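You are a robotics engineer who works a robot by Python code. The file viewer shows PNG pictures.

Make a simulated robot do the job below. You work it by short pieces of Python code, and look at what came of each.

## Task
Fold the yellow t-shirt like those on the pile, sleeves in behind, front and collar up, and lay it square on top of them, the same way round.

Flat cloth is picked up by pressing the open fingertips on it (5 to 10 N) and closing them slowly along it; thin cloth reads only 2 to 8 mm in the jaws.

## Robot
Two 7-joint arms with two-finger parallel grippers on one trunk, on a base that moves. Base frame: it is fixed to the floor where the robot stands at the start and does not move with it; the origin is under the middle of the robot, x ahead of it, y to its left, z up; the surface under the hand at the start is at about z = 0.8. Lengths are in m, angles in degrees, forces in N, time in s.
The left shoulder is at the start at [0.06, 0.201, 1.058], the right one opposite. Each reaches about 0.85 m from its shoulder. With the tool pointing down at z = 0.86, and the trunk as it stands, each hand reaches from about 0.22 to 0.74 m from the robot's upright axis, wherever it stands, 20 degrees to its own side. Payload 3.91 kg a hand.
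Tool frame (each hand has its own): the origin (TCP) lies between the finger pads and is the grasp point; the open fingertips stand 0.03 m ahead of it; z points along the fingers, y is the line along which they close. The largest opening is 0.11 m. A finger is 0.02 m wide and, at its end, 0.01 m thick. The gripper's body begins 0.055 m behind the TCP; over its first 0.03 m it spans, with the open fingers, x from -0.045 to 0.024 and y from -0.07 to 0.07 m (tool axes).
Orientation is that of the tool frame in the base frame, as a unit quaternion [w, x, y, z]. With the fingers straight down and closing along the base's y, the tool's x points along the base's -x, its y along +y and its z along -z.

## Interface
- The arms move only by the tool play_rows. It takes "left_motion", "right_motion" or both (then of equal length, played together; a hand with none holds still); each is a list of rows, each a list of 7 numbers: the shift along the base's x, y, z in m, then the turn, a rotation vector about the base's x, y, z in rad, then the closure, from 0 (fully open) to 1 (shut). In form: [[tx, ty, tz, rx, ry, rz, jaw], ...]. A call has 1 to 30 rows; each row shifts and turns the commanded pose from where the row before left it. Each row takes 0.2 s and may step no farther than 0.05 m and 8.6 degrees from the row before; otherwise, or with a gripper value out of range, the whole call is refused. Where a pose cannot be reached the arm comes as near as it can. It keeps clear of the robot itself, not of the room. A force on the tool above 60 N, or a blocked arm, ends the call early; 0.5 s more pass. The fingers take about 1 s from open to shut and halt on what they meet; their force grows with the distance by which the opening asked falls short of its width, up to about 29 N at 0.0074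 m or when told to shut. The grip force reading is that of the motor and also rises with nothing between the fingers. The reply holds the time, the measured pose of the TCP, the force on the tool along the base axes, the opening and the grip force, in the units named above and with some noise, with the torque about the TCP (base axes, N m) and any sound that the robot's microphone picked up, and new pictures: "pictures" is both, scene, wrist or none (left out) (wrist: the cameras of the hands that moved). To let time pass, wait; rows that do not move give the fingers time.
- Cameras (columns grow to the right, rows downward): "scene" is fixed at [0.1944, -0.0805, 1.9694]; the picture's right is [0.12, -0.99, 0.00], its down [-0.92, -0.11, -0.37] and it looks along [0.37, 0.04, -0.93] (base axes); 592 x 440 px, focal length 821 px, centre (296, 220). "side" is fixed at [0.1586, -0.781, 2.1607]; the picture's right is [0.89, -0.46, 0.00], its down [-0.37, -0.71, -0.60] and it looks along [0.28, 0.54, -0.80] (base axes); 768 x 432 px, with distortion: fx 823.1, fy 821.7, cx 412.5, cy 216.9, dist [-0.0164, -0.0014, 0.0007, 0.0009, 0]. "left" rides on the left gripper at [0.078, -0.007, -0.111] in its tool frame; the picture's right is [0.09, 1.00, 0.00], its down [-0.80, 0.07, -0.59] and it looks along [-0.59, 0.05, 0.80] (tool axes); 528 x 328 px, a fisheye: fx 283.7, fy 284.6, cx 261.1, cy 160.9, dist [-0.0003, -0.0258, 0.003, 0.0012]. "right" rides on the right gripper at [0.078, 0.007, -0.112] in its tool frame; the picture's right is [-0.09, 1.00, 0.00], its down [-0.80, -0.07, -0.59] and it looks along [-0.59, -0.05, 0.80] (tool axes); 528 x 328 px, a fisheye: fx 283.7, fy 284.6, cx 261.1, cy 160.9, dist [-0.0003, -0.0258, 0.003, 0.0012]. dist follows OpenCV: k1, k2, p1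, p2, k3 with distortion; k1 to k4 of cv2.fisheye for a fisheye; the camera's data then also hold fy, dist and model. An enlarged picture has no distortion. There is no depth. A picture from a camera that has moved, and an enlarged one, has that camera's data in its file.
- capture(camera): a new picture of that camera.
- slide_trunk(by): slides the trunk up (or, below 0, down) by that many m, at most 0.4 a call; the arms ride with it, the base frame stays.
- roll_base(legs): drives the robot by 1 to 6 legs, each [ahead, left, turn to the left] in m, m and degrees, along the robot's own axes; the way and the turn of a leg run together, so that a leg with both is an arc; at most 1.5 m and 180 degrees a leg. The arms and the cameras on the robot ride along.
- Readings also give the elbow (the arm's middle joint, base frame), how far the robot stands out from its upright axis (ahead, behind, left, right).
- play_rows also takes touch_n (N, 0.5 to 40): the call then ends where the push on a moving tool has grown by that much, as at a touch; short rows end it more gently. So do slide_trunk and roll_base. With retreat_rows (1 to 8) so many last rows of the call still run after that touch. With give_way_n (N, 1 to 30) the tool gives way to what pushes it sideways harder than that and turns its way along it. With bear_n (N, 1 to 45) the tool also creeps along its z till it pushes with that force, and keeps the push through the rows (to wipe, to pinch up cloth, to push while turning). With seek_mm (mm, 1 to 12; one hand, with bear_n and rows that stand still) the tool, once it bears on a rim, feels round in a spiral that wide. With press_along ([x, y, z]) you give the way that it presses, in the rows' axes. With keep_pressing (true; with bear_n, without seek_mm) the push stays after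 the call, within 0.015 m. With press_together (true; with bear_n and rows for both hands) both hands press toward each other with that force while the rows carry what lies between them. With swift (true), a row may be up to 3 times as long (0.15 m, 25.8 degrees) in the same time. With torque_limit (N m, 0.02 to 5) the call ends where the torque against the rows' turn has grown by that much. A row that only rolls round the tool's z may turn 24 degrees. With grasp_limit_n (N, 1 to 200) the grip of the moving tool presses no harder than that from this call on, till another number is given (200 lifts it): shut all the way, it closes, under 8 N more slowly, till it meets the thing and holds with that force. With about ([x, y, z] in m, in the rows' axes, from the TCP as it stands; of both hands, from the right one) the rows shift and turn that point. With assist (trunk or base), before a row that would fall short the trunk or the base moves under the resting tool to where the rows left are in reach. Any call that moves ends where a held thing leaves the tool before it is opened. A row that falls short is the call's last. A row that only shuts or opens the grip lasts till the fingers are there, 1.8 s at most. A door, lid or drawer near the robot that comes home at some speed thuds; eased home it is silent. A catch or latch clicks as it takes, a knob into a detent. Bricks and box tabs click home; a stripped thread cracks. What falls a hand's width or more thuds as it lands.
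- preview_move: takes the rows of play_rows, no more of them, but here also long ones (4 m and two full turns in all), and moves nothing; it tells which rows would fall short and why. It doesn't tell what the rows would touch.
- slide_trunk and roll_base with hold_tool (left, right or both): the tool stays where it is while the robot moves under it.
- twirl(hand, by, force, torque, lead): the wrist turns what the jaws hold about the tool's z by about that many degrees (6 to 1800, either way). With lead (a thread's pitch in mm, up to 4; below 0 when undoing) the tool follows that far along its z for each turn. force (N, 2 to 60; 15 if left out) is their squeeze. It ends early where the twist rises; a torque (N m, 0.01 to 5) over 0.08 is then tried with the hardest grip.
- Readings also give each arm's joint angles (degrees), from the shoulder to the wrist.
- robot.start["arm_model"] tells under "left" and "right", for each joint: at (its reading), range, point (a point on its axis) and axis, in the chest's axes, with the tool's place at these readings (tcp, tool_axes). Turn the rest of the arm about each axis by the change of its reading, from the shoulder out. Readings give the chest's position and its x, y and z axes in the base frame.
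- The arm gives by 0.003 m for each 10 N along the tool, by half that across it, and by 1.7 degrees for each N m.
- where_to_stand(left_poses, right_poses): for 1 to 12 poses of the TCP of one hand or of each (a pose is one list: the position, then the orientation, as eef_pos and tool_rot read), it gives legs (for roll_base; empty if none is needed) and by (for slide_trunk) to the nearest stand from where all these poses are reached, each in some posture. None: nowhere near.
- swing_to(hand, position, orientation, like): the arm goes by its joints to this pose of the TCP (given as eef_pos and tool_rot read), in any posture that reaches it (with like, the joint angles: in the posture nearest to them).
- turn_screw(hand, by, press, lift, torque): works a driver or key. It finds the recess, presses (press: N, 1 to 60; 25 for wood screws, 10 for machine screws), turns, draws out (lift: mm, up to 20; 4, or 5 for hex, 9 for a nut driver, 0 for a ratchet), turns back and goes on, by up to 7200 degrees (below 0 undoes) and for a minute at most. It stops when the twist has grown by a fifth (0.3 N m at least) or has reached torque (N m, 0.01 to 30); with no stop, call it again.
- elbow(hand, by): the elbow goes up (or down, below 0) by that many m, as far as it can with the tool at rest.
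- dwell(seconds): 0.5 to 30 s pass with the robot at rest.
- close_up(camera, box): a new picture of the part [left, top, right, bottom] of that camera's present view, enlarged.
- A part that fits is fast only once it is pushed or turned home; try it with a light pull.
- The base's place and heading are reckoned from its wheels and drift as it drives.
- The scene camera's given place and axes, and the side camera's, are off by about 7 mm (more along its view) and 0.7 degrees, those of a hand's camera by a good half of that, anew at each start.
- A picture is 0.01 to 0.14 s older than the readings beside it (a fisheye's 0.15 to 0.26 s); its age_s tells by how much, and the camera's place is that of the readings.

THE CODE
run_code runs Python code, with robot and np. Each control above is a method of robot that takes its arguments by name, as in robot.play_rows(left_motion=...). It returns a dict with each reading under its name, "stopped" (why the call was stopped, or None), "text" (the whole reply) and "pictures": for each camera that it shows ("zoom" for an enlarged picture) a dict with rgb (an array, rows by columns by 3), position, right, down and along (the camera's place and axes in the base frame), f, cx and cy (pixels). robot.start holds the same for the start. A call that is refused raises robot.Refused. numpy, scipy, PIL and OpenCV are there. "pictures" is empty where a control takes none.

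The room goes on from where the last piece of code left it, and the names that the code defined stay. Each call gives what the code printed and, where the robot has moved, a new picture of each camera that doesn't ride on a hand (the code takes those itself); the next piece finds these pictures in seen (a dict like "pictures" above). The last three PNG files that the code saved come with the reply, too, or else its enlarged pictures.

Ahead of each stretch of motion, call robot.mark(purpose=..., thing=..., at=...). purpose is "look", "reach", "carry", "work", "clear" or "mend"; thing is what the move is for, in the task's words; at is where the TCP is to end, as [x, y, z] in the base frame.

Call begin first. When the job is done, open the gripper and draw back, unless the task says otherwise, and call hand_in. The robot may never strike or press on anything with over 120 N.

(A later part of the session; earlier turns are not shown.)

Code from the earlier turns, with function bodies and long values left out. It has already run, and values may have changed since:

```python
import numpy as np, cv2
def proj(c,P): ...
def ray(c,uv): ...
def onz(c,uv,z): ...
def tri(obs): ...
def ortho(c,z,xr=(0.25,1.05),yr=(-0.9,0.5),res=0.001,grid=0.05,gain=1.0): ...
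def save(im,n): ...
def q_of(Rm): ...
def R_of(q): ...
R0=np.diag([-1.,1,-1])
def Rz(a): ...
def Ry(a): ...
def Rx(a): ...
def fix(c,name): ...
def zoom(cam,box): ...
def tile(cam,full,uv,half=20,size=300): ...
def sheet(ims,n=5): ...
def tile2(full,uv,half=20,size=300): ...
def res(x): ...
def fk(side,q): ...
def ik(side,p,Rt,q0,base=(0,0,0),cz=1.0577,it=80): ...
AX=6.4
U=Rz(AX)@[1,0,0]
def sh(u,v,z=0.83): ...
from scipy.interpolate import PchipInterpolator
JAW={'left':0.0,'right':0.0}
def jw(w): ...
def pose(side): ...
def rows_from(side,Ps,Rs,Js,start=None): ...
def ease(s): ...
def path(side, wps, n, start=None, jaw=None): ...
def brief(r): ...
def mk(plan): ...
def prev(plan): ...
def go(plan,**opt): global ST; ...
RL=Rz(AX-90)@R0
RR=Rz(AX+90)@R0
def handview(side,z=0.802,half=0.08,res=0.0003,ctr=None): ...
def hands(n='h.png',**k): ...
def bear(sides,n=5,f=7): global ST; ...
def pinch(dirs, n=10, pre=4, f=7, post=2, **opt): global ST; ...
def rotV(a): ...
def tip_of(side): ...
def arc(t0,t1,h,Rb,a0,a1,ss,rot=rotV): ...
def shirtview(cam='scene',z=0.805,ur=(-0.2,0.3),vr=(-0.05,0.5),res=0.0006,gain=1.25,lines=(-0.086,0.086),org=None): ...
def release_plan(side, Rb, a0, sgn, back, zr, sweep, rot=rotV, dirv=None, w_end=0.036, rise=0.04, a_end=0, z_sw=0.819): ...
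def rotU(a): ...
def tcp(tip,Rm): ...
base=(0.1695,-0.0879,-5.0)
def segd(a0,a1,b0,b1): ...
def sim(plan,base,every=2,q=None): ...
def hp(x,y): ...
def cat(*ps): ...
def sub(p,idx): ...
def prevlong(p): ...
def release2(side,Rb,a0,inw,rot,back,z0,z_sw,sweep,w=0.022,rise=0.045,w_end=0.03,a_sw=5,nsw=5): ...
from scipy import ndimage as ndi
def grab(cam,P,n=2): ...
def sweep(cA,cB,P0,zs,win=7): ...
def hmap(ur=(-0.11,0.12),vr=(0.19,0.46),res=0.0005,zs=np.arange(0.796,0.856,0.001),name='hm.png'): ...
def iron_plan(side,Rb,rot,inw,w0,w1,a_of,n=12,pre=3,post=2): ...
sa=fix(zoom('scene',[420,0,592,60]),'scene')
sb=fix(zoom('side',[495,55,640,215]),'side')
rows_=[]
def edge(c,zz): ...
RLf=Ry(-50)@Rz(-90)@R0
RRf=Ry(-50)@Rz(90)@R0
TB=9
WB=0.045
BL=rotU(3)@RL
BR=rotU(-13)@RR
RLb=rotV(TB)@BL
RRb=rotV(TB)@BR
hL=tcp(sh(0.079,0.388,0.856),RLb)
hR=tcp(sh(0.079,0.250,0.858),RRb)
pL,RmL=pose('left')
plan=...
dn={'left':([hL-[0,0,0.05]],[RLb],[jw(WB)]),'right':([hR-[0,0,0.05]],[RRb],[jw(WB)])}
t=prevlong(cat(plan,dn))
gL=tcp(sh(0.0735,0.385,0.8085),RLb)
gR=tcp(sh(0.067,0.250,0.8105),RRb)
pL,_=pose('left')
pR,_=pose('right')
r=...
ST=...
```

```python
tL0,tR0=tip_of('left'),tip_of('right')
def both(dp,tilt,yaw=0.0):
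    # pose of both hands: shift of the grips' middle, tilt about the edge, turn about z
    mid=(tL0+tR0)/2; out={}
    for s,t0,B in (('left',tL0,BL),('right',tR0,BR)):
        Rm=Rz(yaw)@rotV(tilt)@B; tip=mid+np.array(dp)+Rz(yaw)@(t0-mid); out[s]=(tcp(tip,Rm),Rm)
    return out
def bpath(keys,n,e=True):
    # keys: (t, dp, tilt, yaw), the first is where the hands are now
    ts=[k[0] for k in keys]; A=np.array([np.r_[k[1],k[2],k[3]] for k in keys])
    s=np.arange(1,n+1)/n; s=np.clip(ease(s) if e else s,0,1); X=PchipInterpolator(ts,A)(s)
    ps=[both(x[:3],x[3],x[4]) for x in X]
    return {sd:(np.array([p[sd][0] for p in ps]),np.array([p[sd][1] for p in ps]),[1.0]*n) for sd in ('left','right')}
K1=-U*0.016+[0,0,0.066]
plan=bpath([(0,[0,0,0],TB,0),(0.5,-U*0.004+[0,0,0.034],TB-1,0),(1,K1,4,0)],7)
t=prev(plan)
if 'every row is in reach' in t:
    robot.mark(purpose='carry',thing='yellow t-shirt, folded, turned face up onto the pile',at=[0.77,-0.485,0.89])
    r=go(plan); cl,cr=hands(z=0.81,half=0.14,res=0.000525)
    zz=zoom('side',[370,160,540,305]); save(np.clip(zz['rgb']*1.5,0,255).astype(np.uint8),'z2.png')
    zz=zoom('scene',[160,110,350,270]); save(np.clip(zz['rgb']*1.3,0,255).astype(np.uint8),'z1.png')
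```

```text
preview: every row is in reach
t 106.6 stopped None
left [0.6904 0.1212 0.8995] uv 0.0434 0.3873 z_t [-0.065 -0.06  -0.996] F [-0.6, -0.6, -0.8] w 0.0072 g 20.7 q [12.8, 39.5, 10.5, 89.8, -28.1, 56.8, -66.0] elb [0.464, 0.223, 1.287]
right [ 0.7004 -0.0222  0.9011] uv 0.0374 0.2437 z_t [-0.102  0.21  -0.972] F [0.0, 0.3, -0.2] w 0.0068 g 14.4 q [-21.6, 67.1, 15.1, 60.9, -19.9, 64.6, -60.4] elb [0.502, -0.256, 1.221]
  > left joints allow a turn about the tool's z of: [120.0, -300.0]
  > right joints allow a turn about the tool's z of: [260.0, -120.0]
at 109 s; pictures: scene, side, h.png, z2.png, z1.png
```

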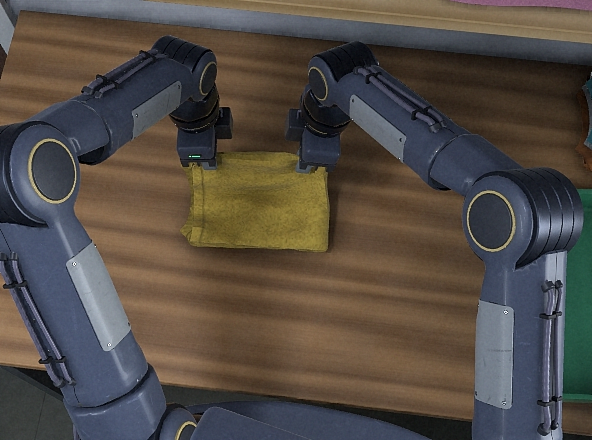

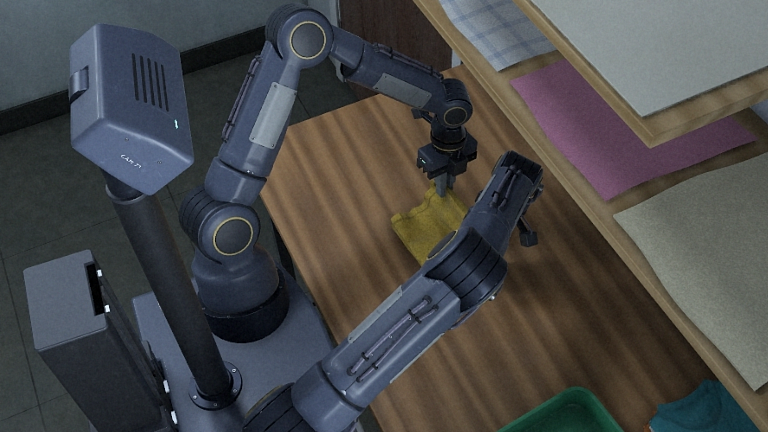

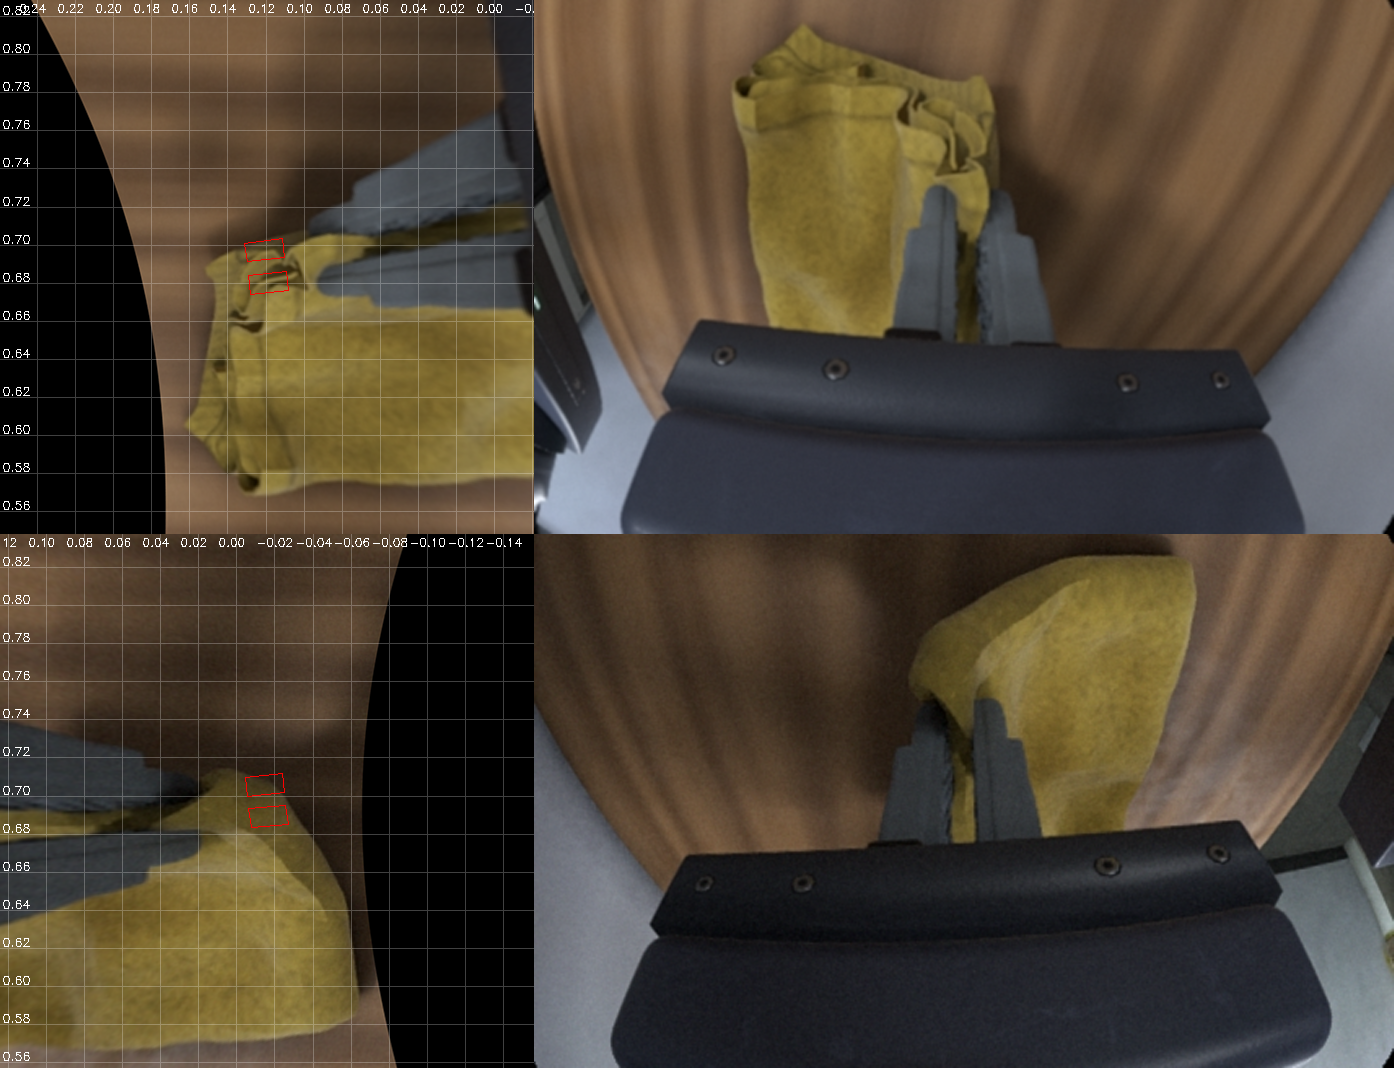

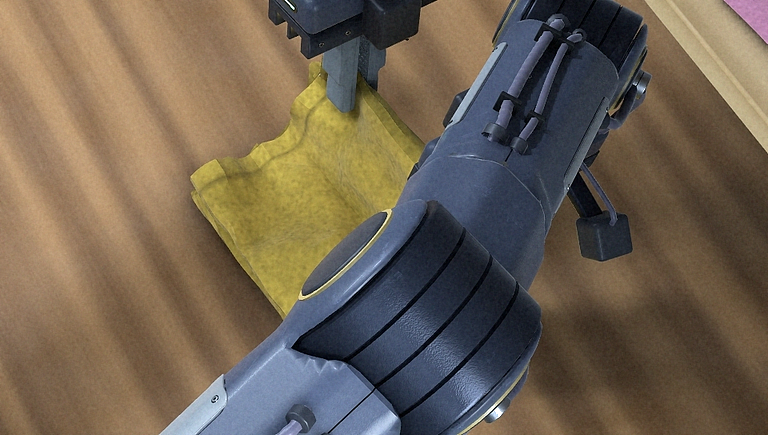

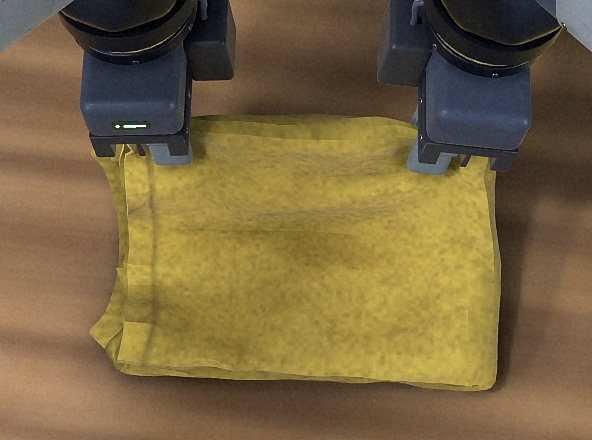

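```python
KA=np.array([0.03,-0.14,0.203])
plan=bpath([(0,K1-[0,0,0.003],4,0),(0.38,[-0.04,-0.012,0.145],-12,-0.5),(0.7,[-0.018,-0.065,0.192],-32,-2),(1,KA,-50,-3.6)],15)
def clear_shelf(plan,base):
    q={s:ST[s+'_joint angles'] for s in plan}; worst=9
    for k in range(len(plan['left'][0])):
        for s in plan:
            q[s],e,pts=ik(s,plan[s][0][k],plan[s][1][k],q[s],base)
            for a,b in ((pts[1],pts[3]),(pts[3],pts[5]),(pts[5],plan[s][0][k])):
                P=a+(b-a)*np.linspace(0,1,20)[:,None]
                d=np.hypot(np.maximum(0.65-P[:,0],0),np.maximum(1.30-P[:,2],0)).min(); worst=min(worst,d)
    print('link axes to shelf: %.3f'%worst); return worst
t=prev(plan); qq=sim(plan,base,3); w=clear_shelf(plan,base)
if 'every row is in reach' in t and w>0.085:
    r=go(plan); cl,cr=hands(z=0.81,half=0.14,res=0.000525)
    zz=zoom('side',[400,130,660,330]); save(np.clip(zz['rgb']*1.6,0,255).astype(np.uint8),'z2.png')
    zz=zoom('scene',[220,20,480,215]); save(np.clip(zz['rgb']*1.3,0,255).astype(np.uint8),'z1.png')
```

```text
preview: every row is in reach
0 gap 0.159 ('l', [12.0, 38.0, 11.0, 91.0, -28.0, 56.0, -65.0], 'e 0.000', 'elb', [0.46, 0.22, 1.29], 'wr', [0.7, 0.13, 1.11]) ('r', [-22.0, 65.0, 15.0, 64.0, -20.0, 62.0, -60.0], 'e 0.000', 'elb', [0.5, -0.26, 1.23], 'wr', [0.71, -0.07, 1.11])
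3 gap 0.159 ('l', [11.0, 28.0, 11.0, 100.0, -30.0, 51.0, -62.0], 'e 0.000', 'elb', [0.41, 0.22, 1.33], 'wr', [0.65, 0.13, 1.15]) ('r', [-24.0, 56.0, 15.0, 75.0, -22.0, 55.0, -56.0], 'e 0.000', 'elb', [0.47, -0.28, 1.28], 'wr', [0.67, -0.07, 1.15])
6 gap 0.159 ('l', [6.0, 18.0, 11.0, 108.0, -36.0, 43.0, -55.0], 'e 0.000', 'elb', [0.36, 0.22, 1.36], 'wr', [0.6, 0.11, 1.19]) ('r', [-27.0, 44.0, 12.0, 87.0, -28.0, 44.0, -51.0], 'e 0.000', 'elb', [0.42, -0.3, 1.32], 'wr', [0.62, -0.09, 1.19])
9 gap 0.159 ('l', [-7.0, 16.0, 7.0, 115.0, -58.0, 33.0, -29.0], 'e 0.000', 'elb', [0.35, 0.2, 1.37], 'wr', [0.56, 0.06, 1.2]) ('r', [-29.0, 34.0, 3.0, 100.0, -39.0, 26.0, -44.0], 'e 0.000', 'elb', [0.37, -0.32, 1.35], 'wr', [0.58, -0.14, 1.19])
12 gap 0.159 ('l', [-18.0, 22.0, 1.0, 115.0, -89.0, 31.0, 4.0], 'e 0.000', 'elb', [0.37, 0.17, 1.37], 'wr', [0.56, 0.01, 1.17]) ('r', [-37.0, 31.0, -15.0, 107.0, -53.0, 7.0, -33.0], 'e 0.000', 'elb', [0.35, -0.31, 1.37], 'wr', [0.57, -0.19, 1.17])
14 gap 0.159 ('l', [-21.0, 26.0, 1.0, 114.0, -101.0, 33.0, 17.0], 'e 0.000', 'elb', [0.39, 0.15, 1.36], 'wr', [0.56, -0.02, 1.16]) ('r', [-46.0, 34.0, -32.0, 109.0, -55.0, -5.0, -30.0], 'e 0.000', 'elb', [0.34, -0.27, 1.37], 'wr', [0.57, -0.22, 1.16])
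link axes to shelf: 0.111
t 117.9 stopped None
left [ 0.7174 -0.0193  1.0291] uv 0.0546 0.2446 z_t [ 0.765 -0.011 -0.644] F [-0.2, -0.9, -0.8] w 0.007 g 19.8 q [-20.5, 26.0, 1.1, 114.0, -100.2, 33.1, 16.4] elb [0.387, 0.151, 1.361]
right [ 0.7174 -0.1628  1.0303] uv 0.0386 0.102 z_t [ 0.74   0.261 -0.621] F [-0.1, 0.2, -0.4] w 0.0068 g 13.8 q [-48.2, 34.5, -34.9, 109.2, -54.2, -6.7, -30.2] elb [0.339, -0.266, 1.369]
  > left joints allow a turn about the tool's z of: [190.0, -160.0]
  > right joints allow a turn about the tool's z of: [350.0, -220.0]
at 118 s; pictures: scene, side, h.png, z2.png, z1.png
```

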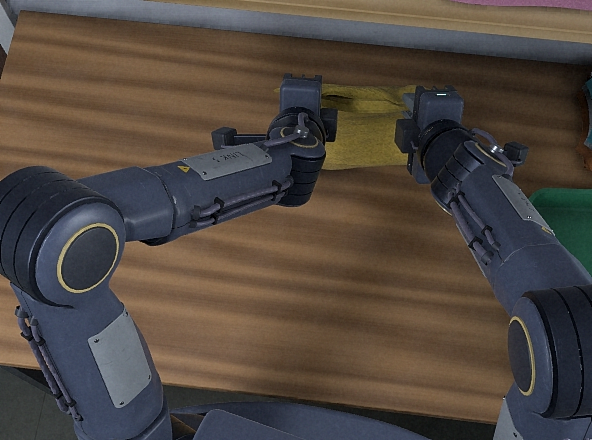

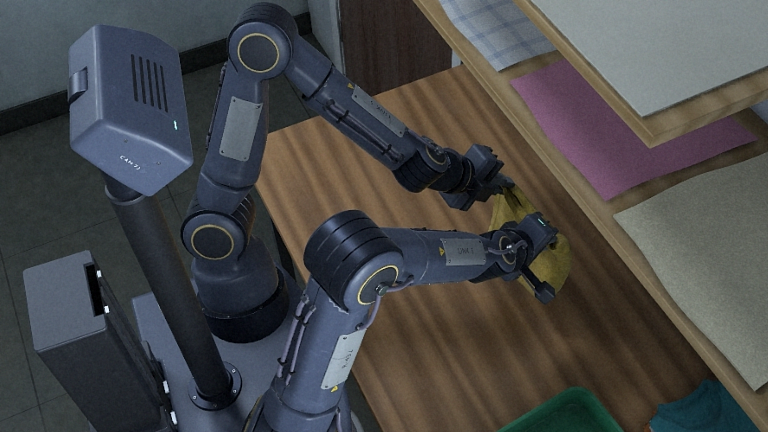

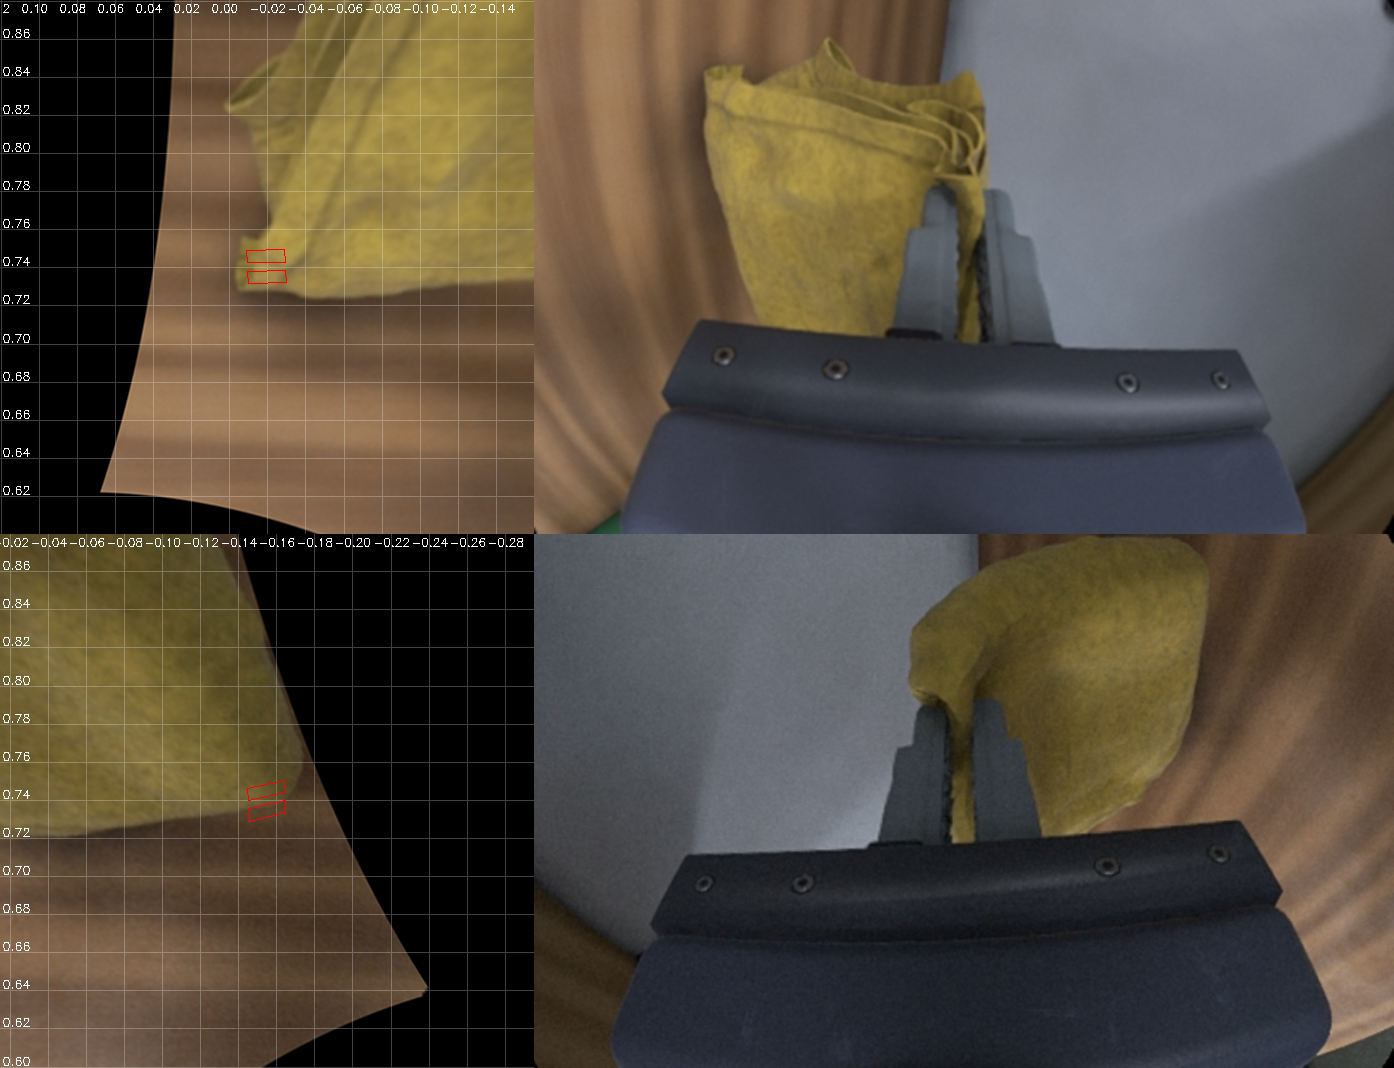

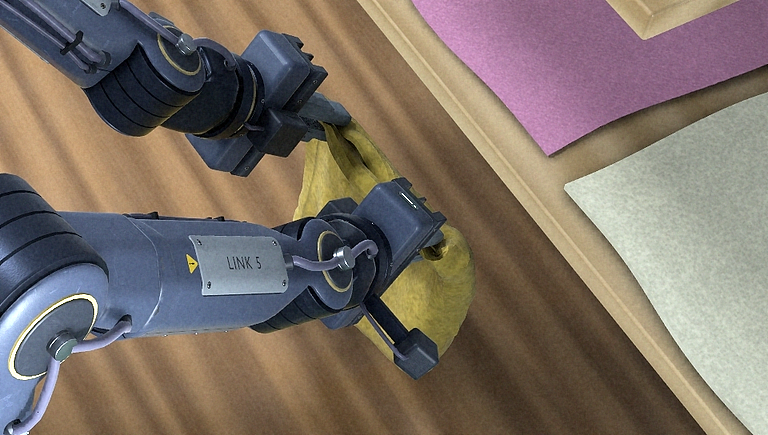

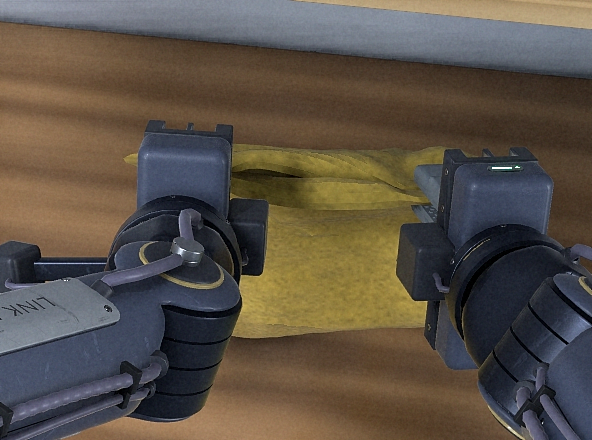

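```python
zs_=fix(zoom('scene',[220,20,480,215]),'scene'); zd_=fix(zoom('side',[400,130,660,330]),'side')
def xz(c,uv): return [tuple(onz(c,uv,z)[:2].round(3).tolist()) for z in (0.86,0.88,0.9,0.92,0.96,1.0)]
print('scene low edge',xz(zs_,(300,335)),'\n',xz(zs_,(410,327)))
print('scene bulge',xz(zs_,(330,150)))
print('left low edge',xz(cl,hp(722,200)))
print('right low edge',xz(cr,hp(1192,700)))
print('side bulge',xz(zd_,(474,265)))
print('side low',xz(zd_,(303,170)),'\n',xz(zd_,(375,345)))
print('collar upper tip',tri([(zs_,(124,158)),(cl,hp(972,73))]))
print('cams',cl['position'],cr['position'],'tips',tip_of('left'),tip_of('right'))
# depth sweep of the hanging face from the two hand cameras
zl=fix(zoom('left',[80,10,330,230]),'left'); zr=fix(zoom('right',[210,0,450,210]),'right')
res=0.0007; zz_=np.arange(1.03,0.85,-res); ys=np.arange(0.04,-0.21,-res); Zg,Yg=np.meshgrid(zz_,ys,indexing='ij'); xs=np.arange(0.68,0.81,0.001); sc=[]
def feat(c,P):
    q=proj(c,P).astype(np.float32); im=cv2.remap(np.log(c['rgb'].astype(np.float32)[...,:2].sum(-1)+5),q[...,0],q[...,1],cv2.INTER_LINEAR)
    im=ndi.gaussian_filter(im,1.2)-ndi.gaussian_filter(im,4); return im/np.sqrt(ndi.gaussian_filter(im*im,3)+1e-5)
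for x in xs:
    P=np.stack([np.full_like(Yg,x),Yg,Zg],-1); sc.append(feat(zl,P)*feat(zr,P))
sc=np.array(sc); m=(ys<-0.05)&(ys>-0.13)
prof=ndi.gaussian_filter(sc[:,:,m].mean(2),(1,4)).T
for i in range(0,len(zz_),14): print(round(zz_[i],3),round(xs[prof[i].argmax()],3),round(prof[i].max(),2))
save(np.hstack([np.clip(zl['rgb']*1.3,0,255).astype(np.uint8),np.clip(zr['rgb']*1.6,0,255).astype(np.uint8)]),'z1.png')
```

```text
scene low edge [(0.708, -0.086), (0.699, -0.086), (0.689, -0.086), (0.68, -0.086), (0.662, -0.086), (0.643, -0.085)] 
 [(0.722, -0.158), (0.712, -0.157), (0.703, -0.155), (0.693, -0.154), (0.674, -0.151), (0.655, -0.148)]
scene bulge [(0.849, -0.094), (0.837, -0.094), (0.826, -0.093), (0.814, -0.093), (0.79, -0.093), (0.766, -0.092)]
left low edge [(0.712, -0.071), (0.705, -0.059), (0.698, -0.048), (0.69, -0.036), (0.675, -0.013), (0.661, 0.009)]
right low edge [(0.71, -0.101), (0.704, -0.116), (0.698, -0.13), (0.693, -0.145), (0.681, -0.174), (0.67, -0.203)]
side bulge [(0.842, -0.113), (0.832, -0.123), (0.821, -0.133), (0.811, -0.143), (0.79, -0.164), (0.769, -0.184)]
side low [(0.763, 0.049), (0.753, 0.036), (0.744, 0.023), (0.735, 0.011), (0.716, -0.015), (0.698, -0.04)] 
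 [(0.72, -0.143), (0.712, -0.153), (0.703, -0.163), (0.694, -0.172), (0.677, -0.192), (0.66, -0.211)]
collar upper tip (array([0.74353801, 0.02899411, 1.00592112]), [array([1. , 0.8]), array([ 1., -1.])])
cams [0.62614058 0.06277259 1.09314425] [ 0.64656512 -0.26471514  1.08412396] tips [ 0.74033911 -0.01963477  1.00976906] [ 0.73958532 -0.15497764  1.01168221]
1.03 0.725 0.16
1.02 0.727 0.12
1.01 0.771 0.14
1.001 0.762 0.22
0.991 0.798 0.11
0.981 0.793 0.21
0.971 0.801 0.27
0.961 0.68 0.11
0.952 0.774 0.17
0.942 0.777 0.15
0.932 0.804 0.21
0.922 0.809 0.13
0.912 0.783 0.11
0.903 0.809 0.2
0.893 0.702 0.18
0.883 0.708 0.12
0.873 0.707 0.09
0.863 0.809 0.19
0.854 0.808 0.16
at 118 s; pictures: z1.png
```

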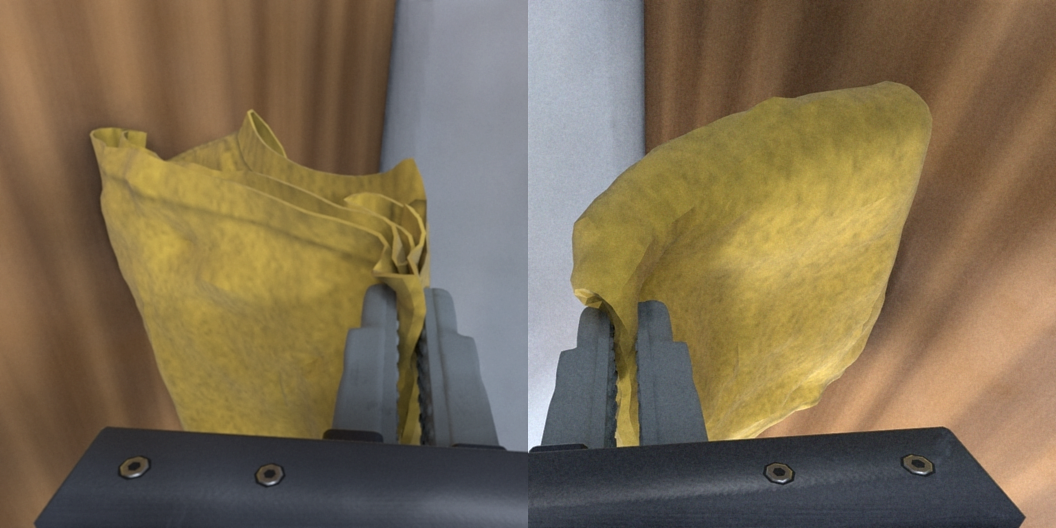

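```python
MID=(tL0+tR0)/2
def at(x,y,z): return np.array([x,y,z])-MID
keys=[(0,KA,-50,-3.6),(0.28,at(0.86,-0.12,0.975),-58,-3.6),(0.42,at(0.865,-0.13,0.94),-60,-3.6),(0.58,at(0.805,-0.135,0.922),-60,-3.6),(0.78,at(0.735,-0.14,0.888),-58,-3.6),(1,at(0.675,-0.145,0.856),-54,-3.6)]
plan=bpath(keys,22)
t=prev(plan); qq=sim(plan,base,4); w=clear_shelf(plan,base)
if 'every row is in reach' in t and w>0.085:
    robot.mark(purpose='mend',thing='yellow t-shirt, curled lower edge',at=[float(a) for a in plan['left'][0][-1]])
    r=go(plan); cl,cr=hands(z=0.815,half=0.18,res=0.000675)
    zz=zoom('side',[430,170,660,370]); save(np.clip(zz['rgb']*1.6,0,255).astype(np.uint8),'z2.png')
    zz=zoom('scene',[270,70,510,250]); save(np.clip(zz['rgb']*1.3,0,255).astype(np.uint8),'z1.png')
```

```text
preview: every row is in reach
0 gap 0.159 ('l', [-20.0, 28.0, 1.0, 112.0, -102.0, 33.0, 17.0], 'e 0.000', 'elb', [0.4, 0.15, 1.36], 'wr', [0.57, -0.02, 1.16]) ('r', [-44.0, 36.0, -31.0, 106.0, -56.0, -6.0, -29.0], 'e 0.000', 'elb', [0.35, -0.27, 1.36], 'wr', [0.58, -0.22, 1.16])
4 gap 0.159 ('l', [-18.0, 40.0, -0.0, 98.0, -111.0, 31.0, 23.0], 'e 0.000', 'elb', [0.46, 0.12, 1.32], 'wr', [0.64, -0.04, 1.13]) ('r', [-35.0, 46.0, -30.0, 93.0, -57.0, -12.0, -30.0], 'e 0.000', 'elb', [0.41, -0.26, 1.33], 'wr', [0.65, -0.24, 1.12])
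8 gap 0.159 ('l', [-15.0, 51.0, 1.0, 93.0, -127.0, 36.0, 37.0], 'e 0.000', 'elb', [0.5, 0.09, 1.28], 'wr', [0.66, -0.06, 1.07]) ('r', [-34.0, 57.0, -39.0, 90.0, -44.0, -26.0, -38.0], 'e 0.000', 'elb', [0.45, -0.23, 1.29], 'wr', [0.67, -0.26, 1.06])
12 gap 0.159 ('l', [-16.0, 50.0, 4.0, 107.0, -135.0, 48.0, 49.0], 'e 0.000', 'elb', [0.49, 0.09, 1.29], 'wr', [0.59, -0.07, 1.03]) ('r', [-41.0, 58.0, -45.0, 107.0, -31.0, -39.0, -48.0], 'e 0.000', 'elb', [0.44, -0.2, 1.29], 'wr', [0.6, -0.27, 1.03])
16 gap 0.159 ('l', [-18.0, 53.0, 6.0, 118.0, -136.0, 57.0, 58.0], 'e 0.000', 'elb', [0.5, 0.08, 1.28], 'wr', [0.52, -0.07, 1.01]) ('r', [-43.0, 59.0, -46.0, 120.0, -25.0, -49.0, -53.0], 'e 0.000', 'elb', [0.43, -0.19, 1.29], 'wr', [0.53, -0.27, 1.0])
20 gap 0.159 ('l', [-19.0, 55.0, 8.0, 123.0, -135.0, 61.0, 61.0], 'e 0.000', 'elb', [0.5, 0.07, 1.27], 'wr', [0.49, -0.07, 0.99]) ('r', [-43.0, 60.0, -46.0, 126.0, -24.0, -53.0, -55.0], 'e 0.000', 'elb', [0.43, -0.18, 1.28], 'wr', [0.5, -0.27, 0.99])
21 gap 0.159 ('l', [-20.0, 55.0, 8.0, 124.0, -135.0, 61.0, 62.0], 'e 0.000', 'elb', [0.5, 0.06, 1.27], 'wr', [0.48, -0.07, 0.99]) ('r', [-43.0, 61.0, -46.0, 127.0, -24.0, -53.0, -55.0], 'e 0.000', 'elb', [0.43, -0.18, 1.28], 'wr', [0.49, -0.27, 0.99])
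link axes to shelf: 0.125
t 123.0 stopped None
left [ 0.6501 -0.0782  0.8728] uv -0.0188 0.1936 z_t [ 0.812 -0.012 -0.584] F [0.0, -0.7, -0.5] w 0.007 g 20.1 q [-19.3, 55.1, 8.7, 123.7, -134.8, 62.0, 60.9] elb [0.502, 0.065, 1.271]
right [ 0.652  -0.2201  0.8744] uv -0.0328 0.0524 z_t [ 0.777  0.264 -0.571] F [0.0, -0.1, -0.2] w 0.0067 g 13.2 q [-42.8, 59.8, -45.1, 127.1, -23.7, -52.9, -56.2] elb [0.433, -0.184, 1.286]
  > left joints allow a turn about the tool's z of: [120.0, -170.0]
  > right joints allow a turn about the tool's z of: [360.0, -180.0]
at 123 s; pictures: scene, side, h.png, z2.png, z1.png
```

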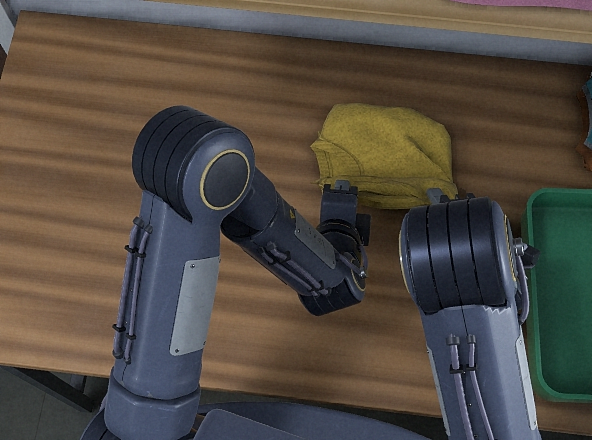

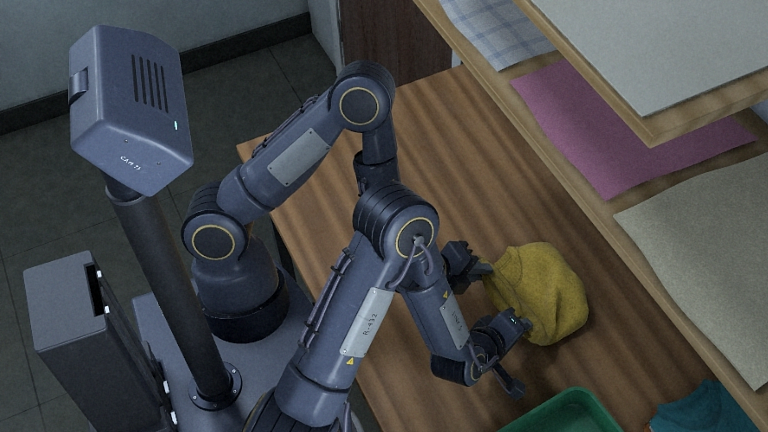

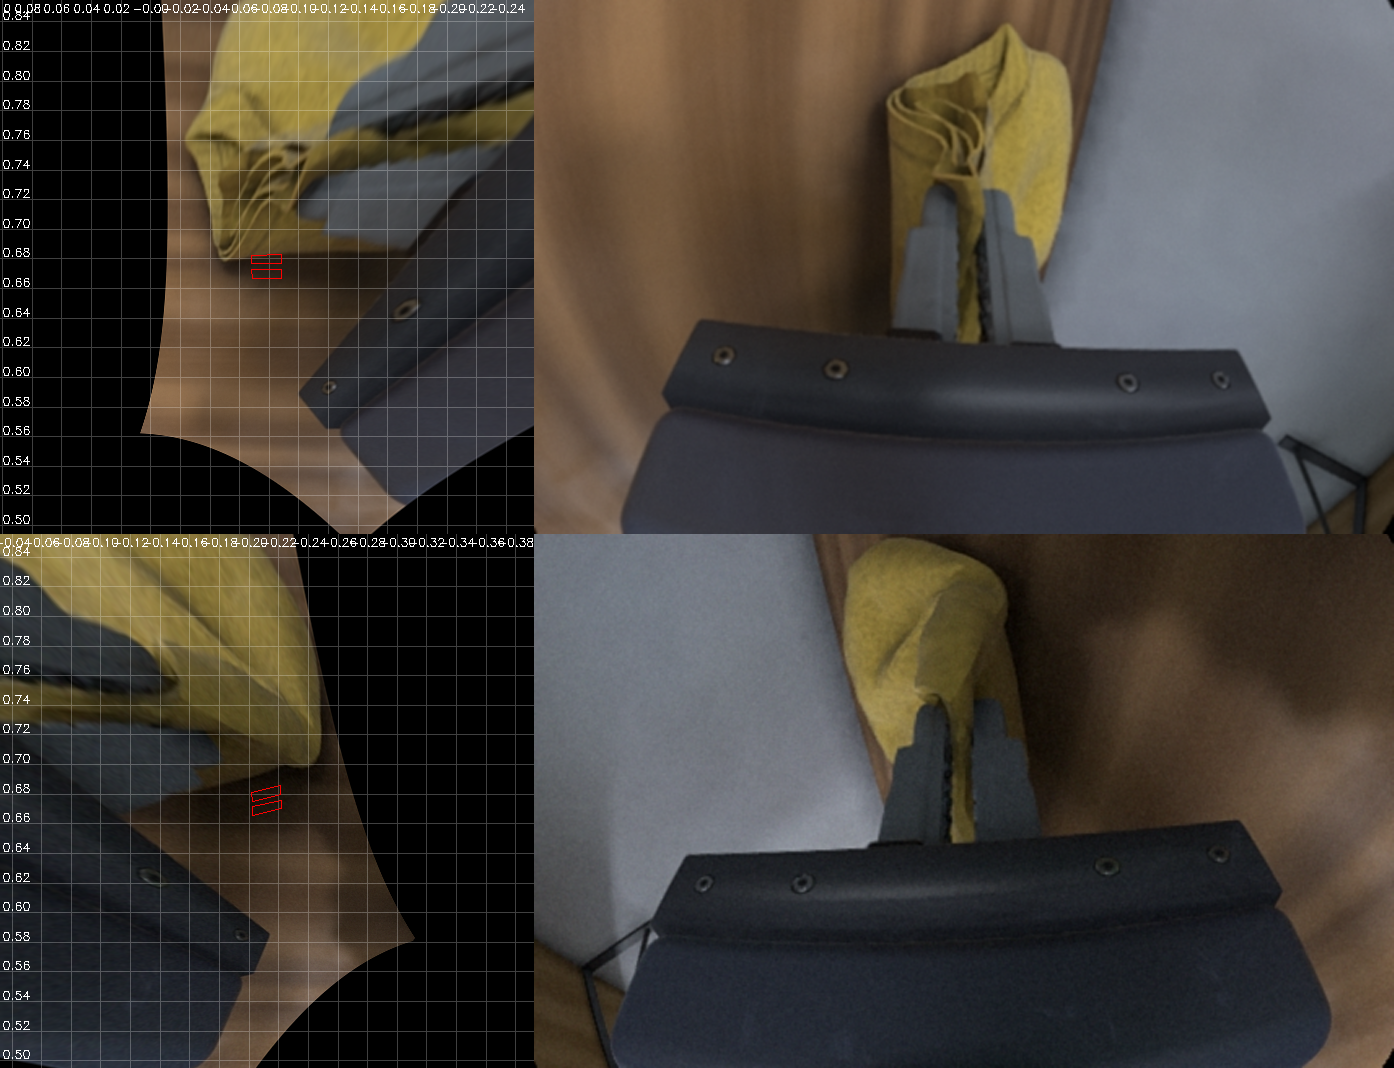

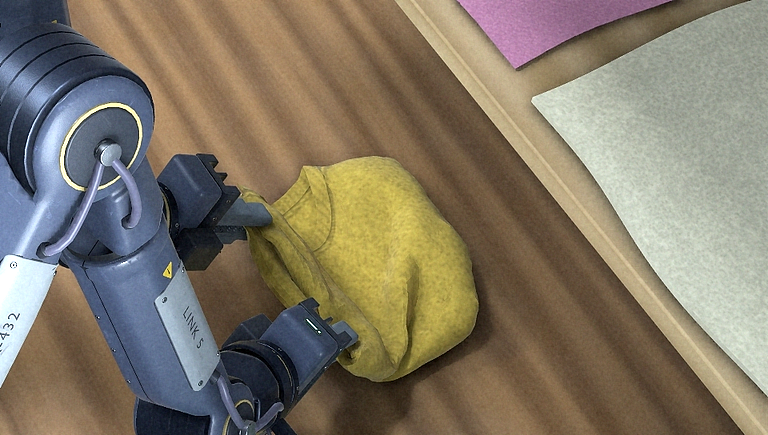

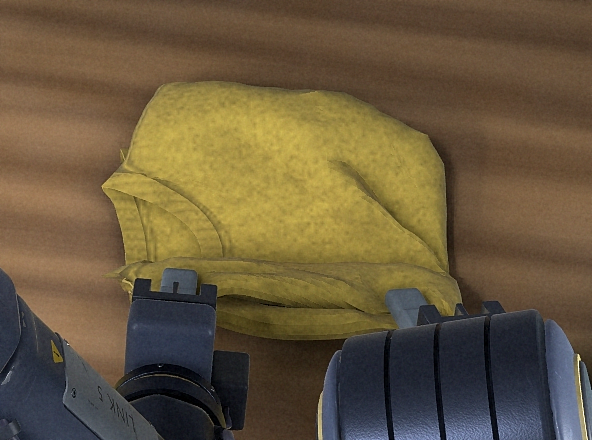

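```python
def hmap2(xr,yr,res=0.0005,zs=np.arange(0.796,0.876,0.001),name='hm.png'):
    xs=np.arange(xr[1],xr[0],-res); ys=np.arange(yr[1],yr[0],-res)
    A,B=np.meshgrid(xs,ys,indexing='ij'); P0=np.stack([A,B,np.zeros_like(A)],-1)
    Pb=np.stack([P0[::40,::40]+[0,0,zs[0]],P0[::40,::40]+[0,0,zs[-1]]])
    cA=grab('scene',Pb); cB=grab('side',Pb)
    Z,C=sweep(cA,cB,P0,zs)
    tex=ortho(dict(cA,rgb=np.uint8(cA['rgb'])),0.82,xr,yr,res,grid=0.02,gain=1.5)
    col=cv2.applyColorMap(np.uint8((Z-zs[0])/(zs[-1]-zs[0])*255),cv2.COLORMAP_JET)[...,::-1].copy(); col[C<0.3]//=4
    for i in range(20,len(xs),40):
        for j in range(20,len(ys),40):
            if C[i,j]>0.3: cv2.putText(col,'%d'%round((Z[i,j]-0.8)*1000),(j-8,i+4),0,0.4,(0,0,0),1)
    save(cv2.resize(np.hstack([tex[:col.shape[0]],col]),None,fx=1.2,fy=1.2),name); return Z,C
Z,C=hmap2((0.62,0.90),(-0.30,0.0))
zl=zoom('left',[200,5,345,150]); zr=zoom('right',[170,0,320,150])
save(np.hstack([np.clip(zl['rgb']*1.4,0,255).astype(np.uint8),np.clip(zr['rgb']*1.7,0,255).astype(np.uint8)]),'z1.png')
zz=zoom('side',[475,232,605,352]); save(np.clip(zz['rgb']*1.7,0,255).astype(np.uint8),'z2.png')
```

```text
at 123 s; pictures: hm.png, z1.png, z2.png
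```

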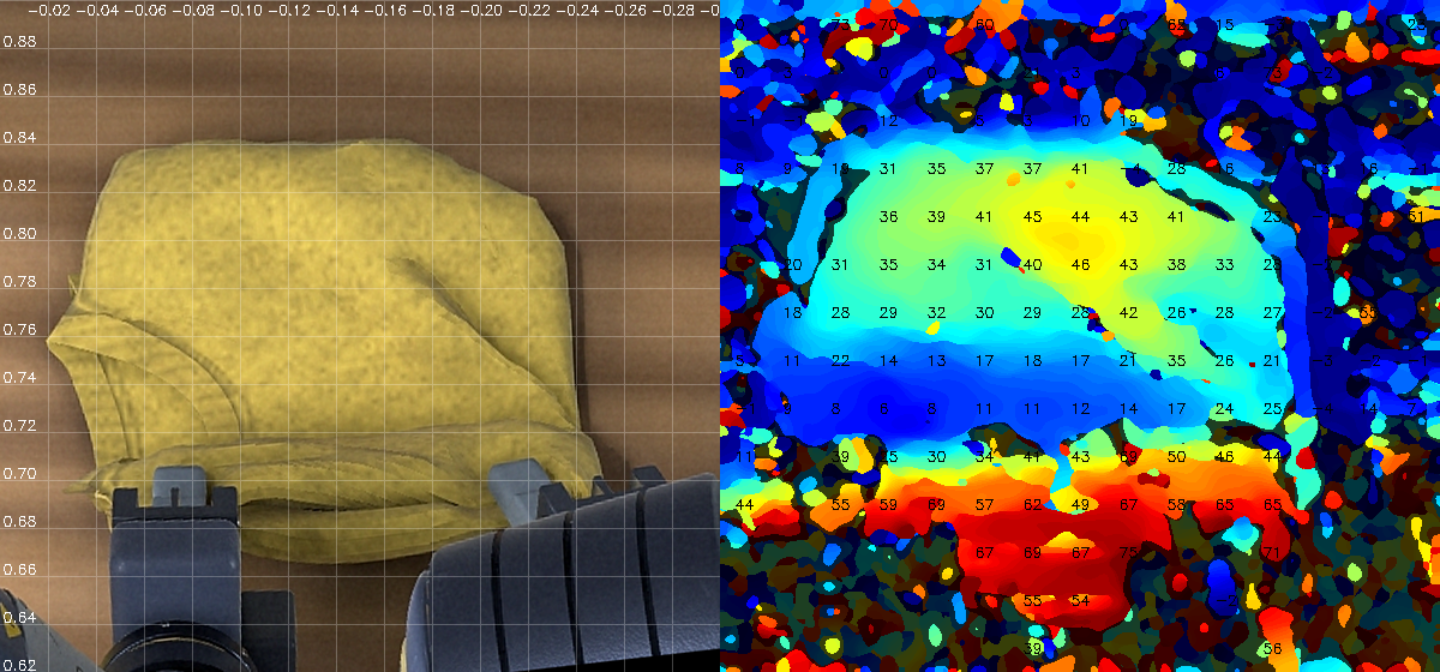

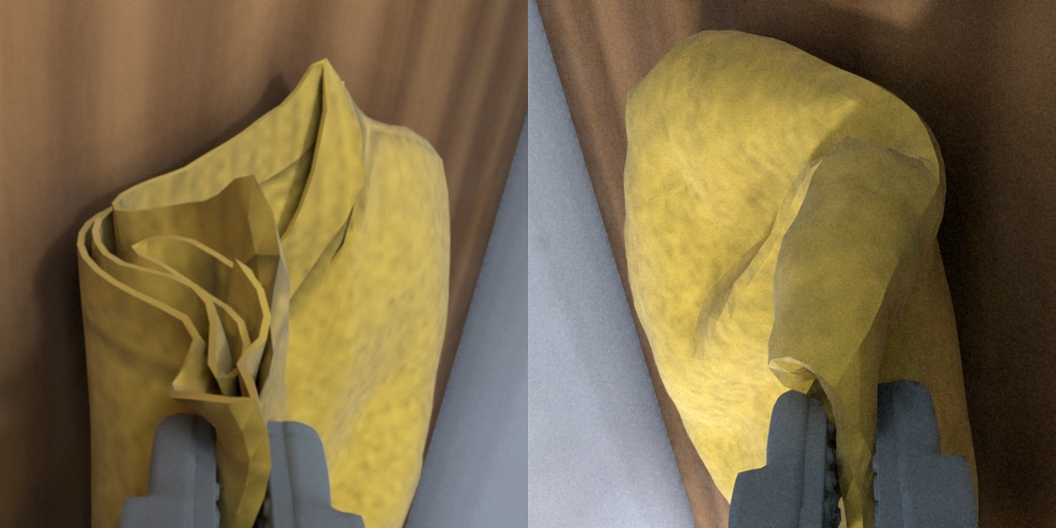

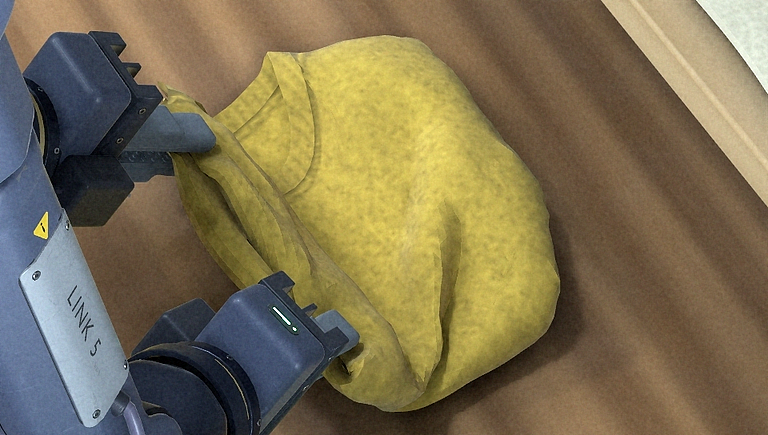

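```python
keys=[(0,at(0.6745,-0.147,0.856),-54,-3.6),(0.22,at(0.648,-0.135,0.834),-48,-3.6),(0.8,at(0.636,0.015,0.828),-45,-3.6),(1,at(0.622,0.035,0.826),-45,-3.6)]
plan=bpath(keys,16)
t=prev(plan); qq=sim(plan,base,5)
if 'every row is in reach' in t:
    robot.mark(purpose='mend',thing='yellow t-shirt, far side rolled out',at=[float(a) for a in plan['left'][0][-1]])
    r=go(plan); cl,cr=hands(z=0.815,half=0.18,res=0.000675)
    zz=zoom('side',[370,160,560,320]); save(np.clip(zz['rgb']*1.6,0,255).astype(np.uint8),'z2.png')
    zz=zoom('scene',[170,100,390,265]); save(np.clip(zz['rgb']*1.3,0,255).astype(np.uint8),'z1.png')
```

```text
preview: every row is in reach
0 gap 0.159 ('l', [-19.0, 55.0, 9.0, 124.0, -134.0, 61.0, 61.0], 'e 0.000', 'elb', [0.51, 0.07, 1.27], 'wr', [0.48, -0.08, 0.99]) ('r', [-42.0, 60.0, -45.0, 128.0, -24.0, -52.0, -56.0], 'e 0.000', 'elb', [0.44, -0.19, 1.28], 'wr', [0.49, -0.28, 0.99])
5 gap 0.159 ('l', [-15.0, 53.0, 9.0, 129.0, -136.0, 57.0, 62.0], 'e 0.000', 'elb', [0.51, 0.09, 1.27], 'wr', [0.47, -0.04, 0.99]) ('r', [-47.0, 61.0, -42.0, 129.0, -21.0, -46.0, -54.0], 'e 0.000', 'elb', [0.42, -0.16, 1.29], 'wr', [0.48, -0.24, 0.99])
10 gap 0.159 ('l', [4.0, 43.0, 2.0, 137.0, -160.0, 50.0, 65.0], 'e 0.000', 'elb', [0.48, 0.19, 1.28], 'wr', [0.47, 0.07, 0.99]) ('r', [-64.0, 67.0, -36.0, 120.0, -4.0, -31.0, -50.0], 'e 0.000', 'elb', [0.36, -0.09, 1.28], 'wr', [0.48, -0.12, 0.99])
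15 gap 0.159 ('l', [29.0, 43.0, 20.0, 141.0, -162.0, 55.0, 50.0], 'e 0.000', 'elb', [0.46, 0.28, 1.25], 'wr', [0.46, 0.11, 0.99]) ('r', [-70.0, 69.0, -35.0, 119.0, 2.0, -29.0, -49.0], 'e 0.000', 'elb', [0.34, -0.07, 1.27], 'wr', [0.46, -0.09, 0.99])
t 126.9 stopped None
left [0.6011 0.1037 0.8466] uv -0.0473 0.3798 z_t [ 0.706 -0.018 -0.708] F [0.3, -1.1, -0.4] w 0.007 g 20.4 q [22.8, 41.7, 13.6, 140.5, -163.7, 52.9, 55.4] elb [0.464, 0.258, 1.265]
right [ 0.6012 -0.0391  0.8486] uv -0.0631 0.2379 z_t [ 0.675  0.257 -0.691] F [-0.1, 0.0, 0.1] w 0.0068 g 14.0 q [-70.6, 68.8, -35.8, 119.2, 1.4, -28.2, -48.8] elb [0.333, -0.066, 1.274]
  > left joints allow a turn about the tool's z of: [230.0, -210.0]
  > right joints allow a turn about the tool's z of: [360.0, -100.0]
at 127 s; pictures: scene, side, h.png, z2.png, z1.png
```

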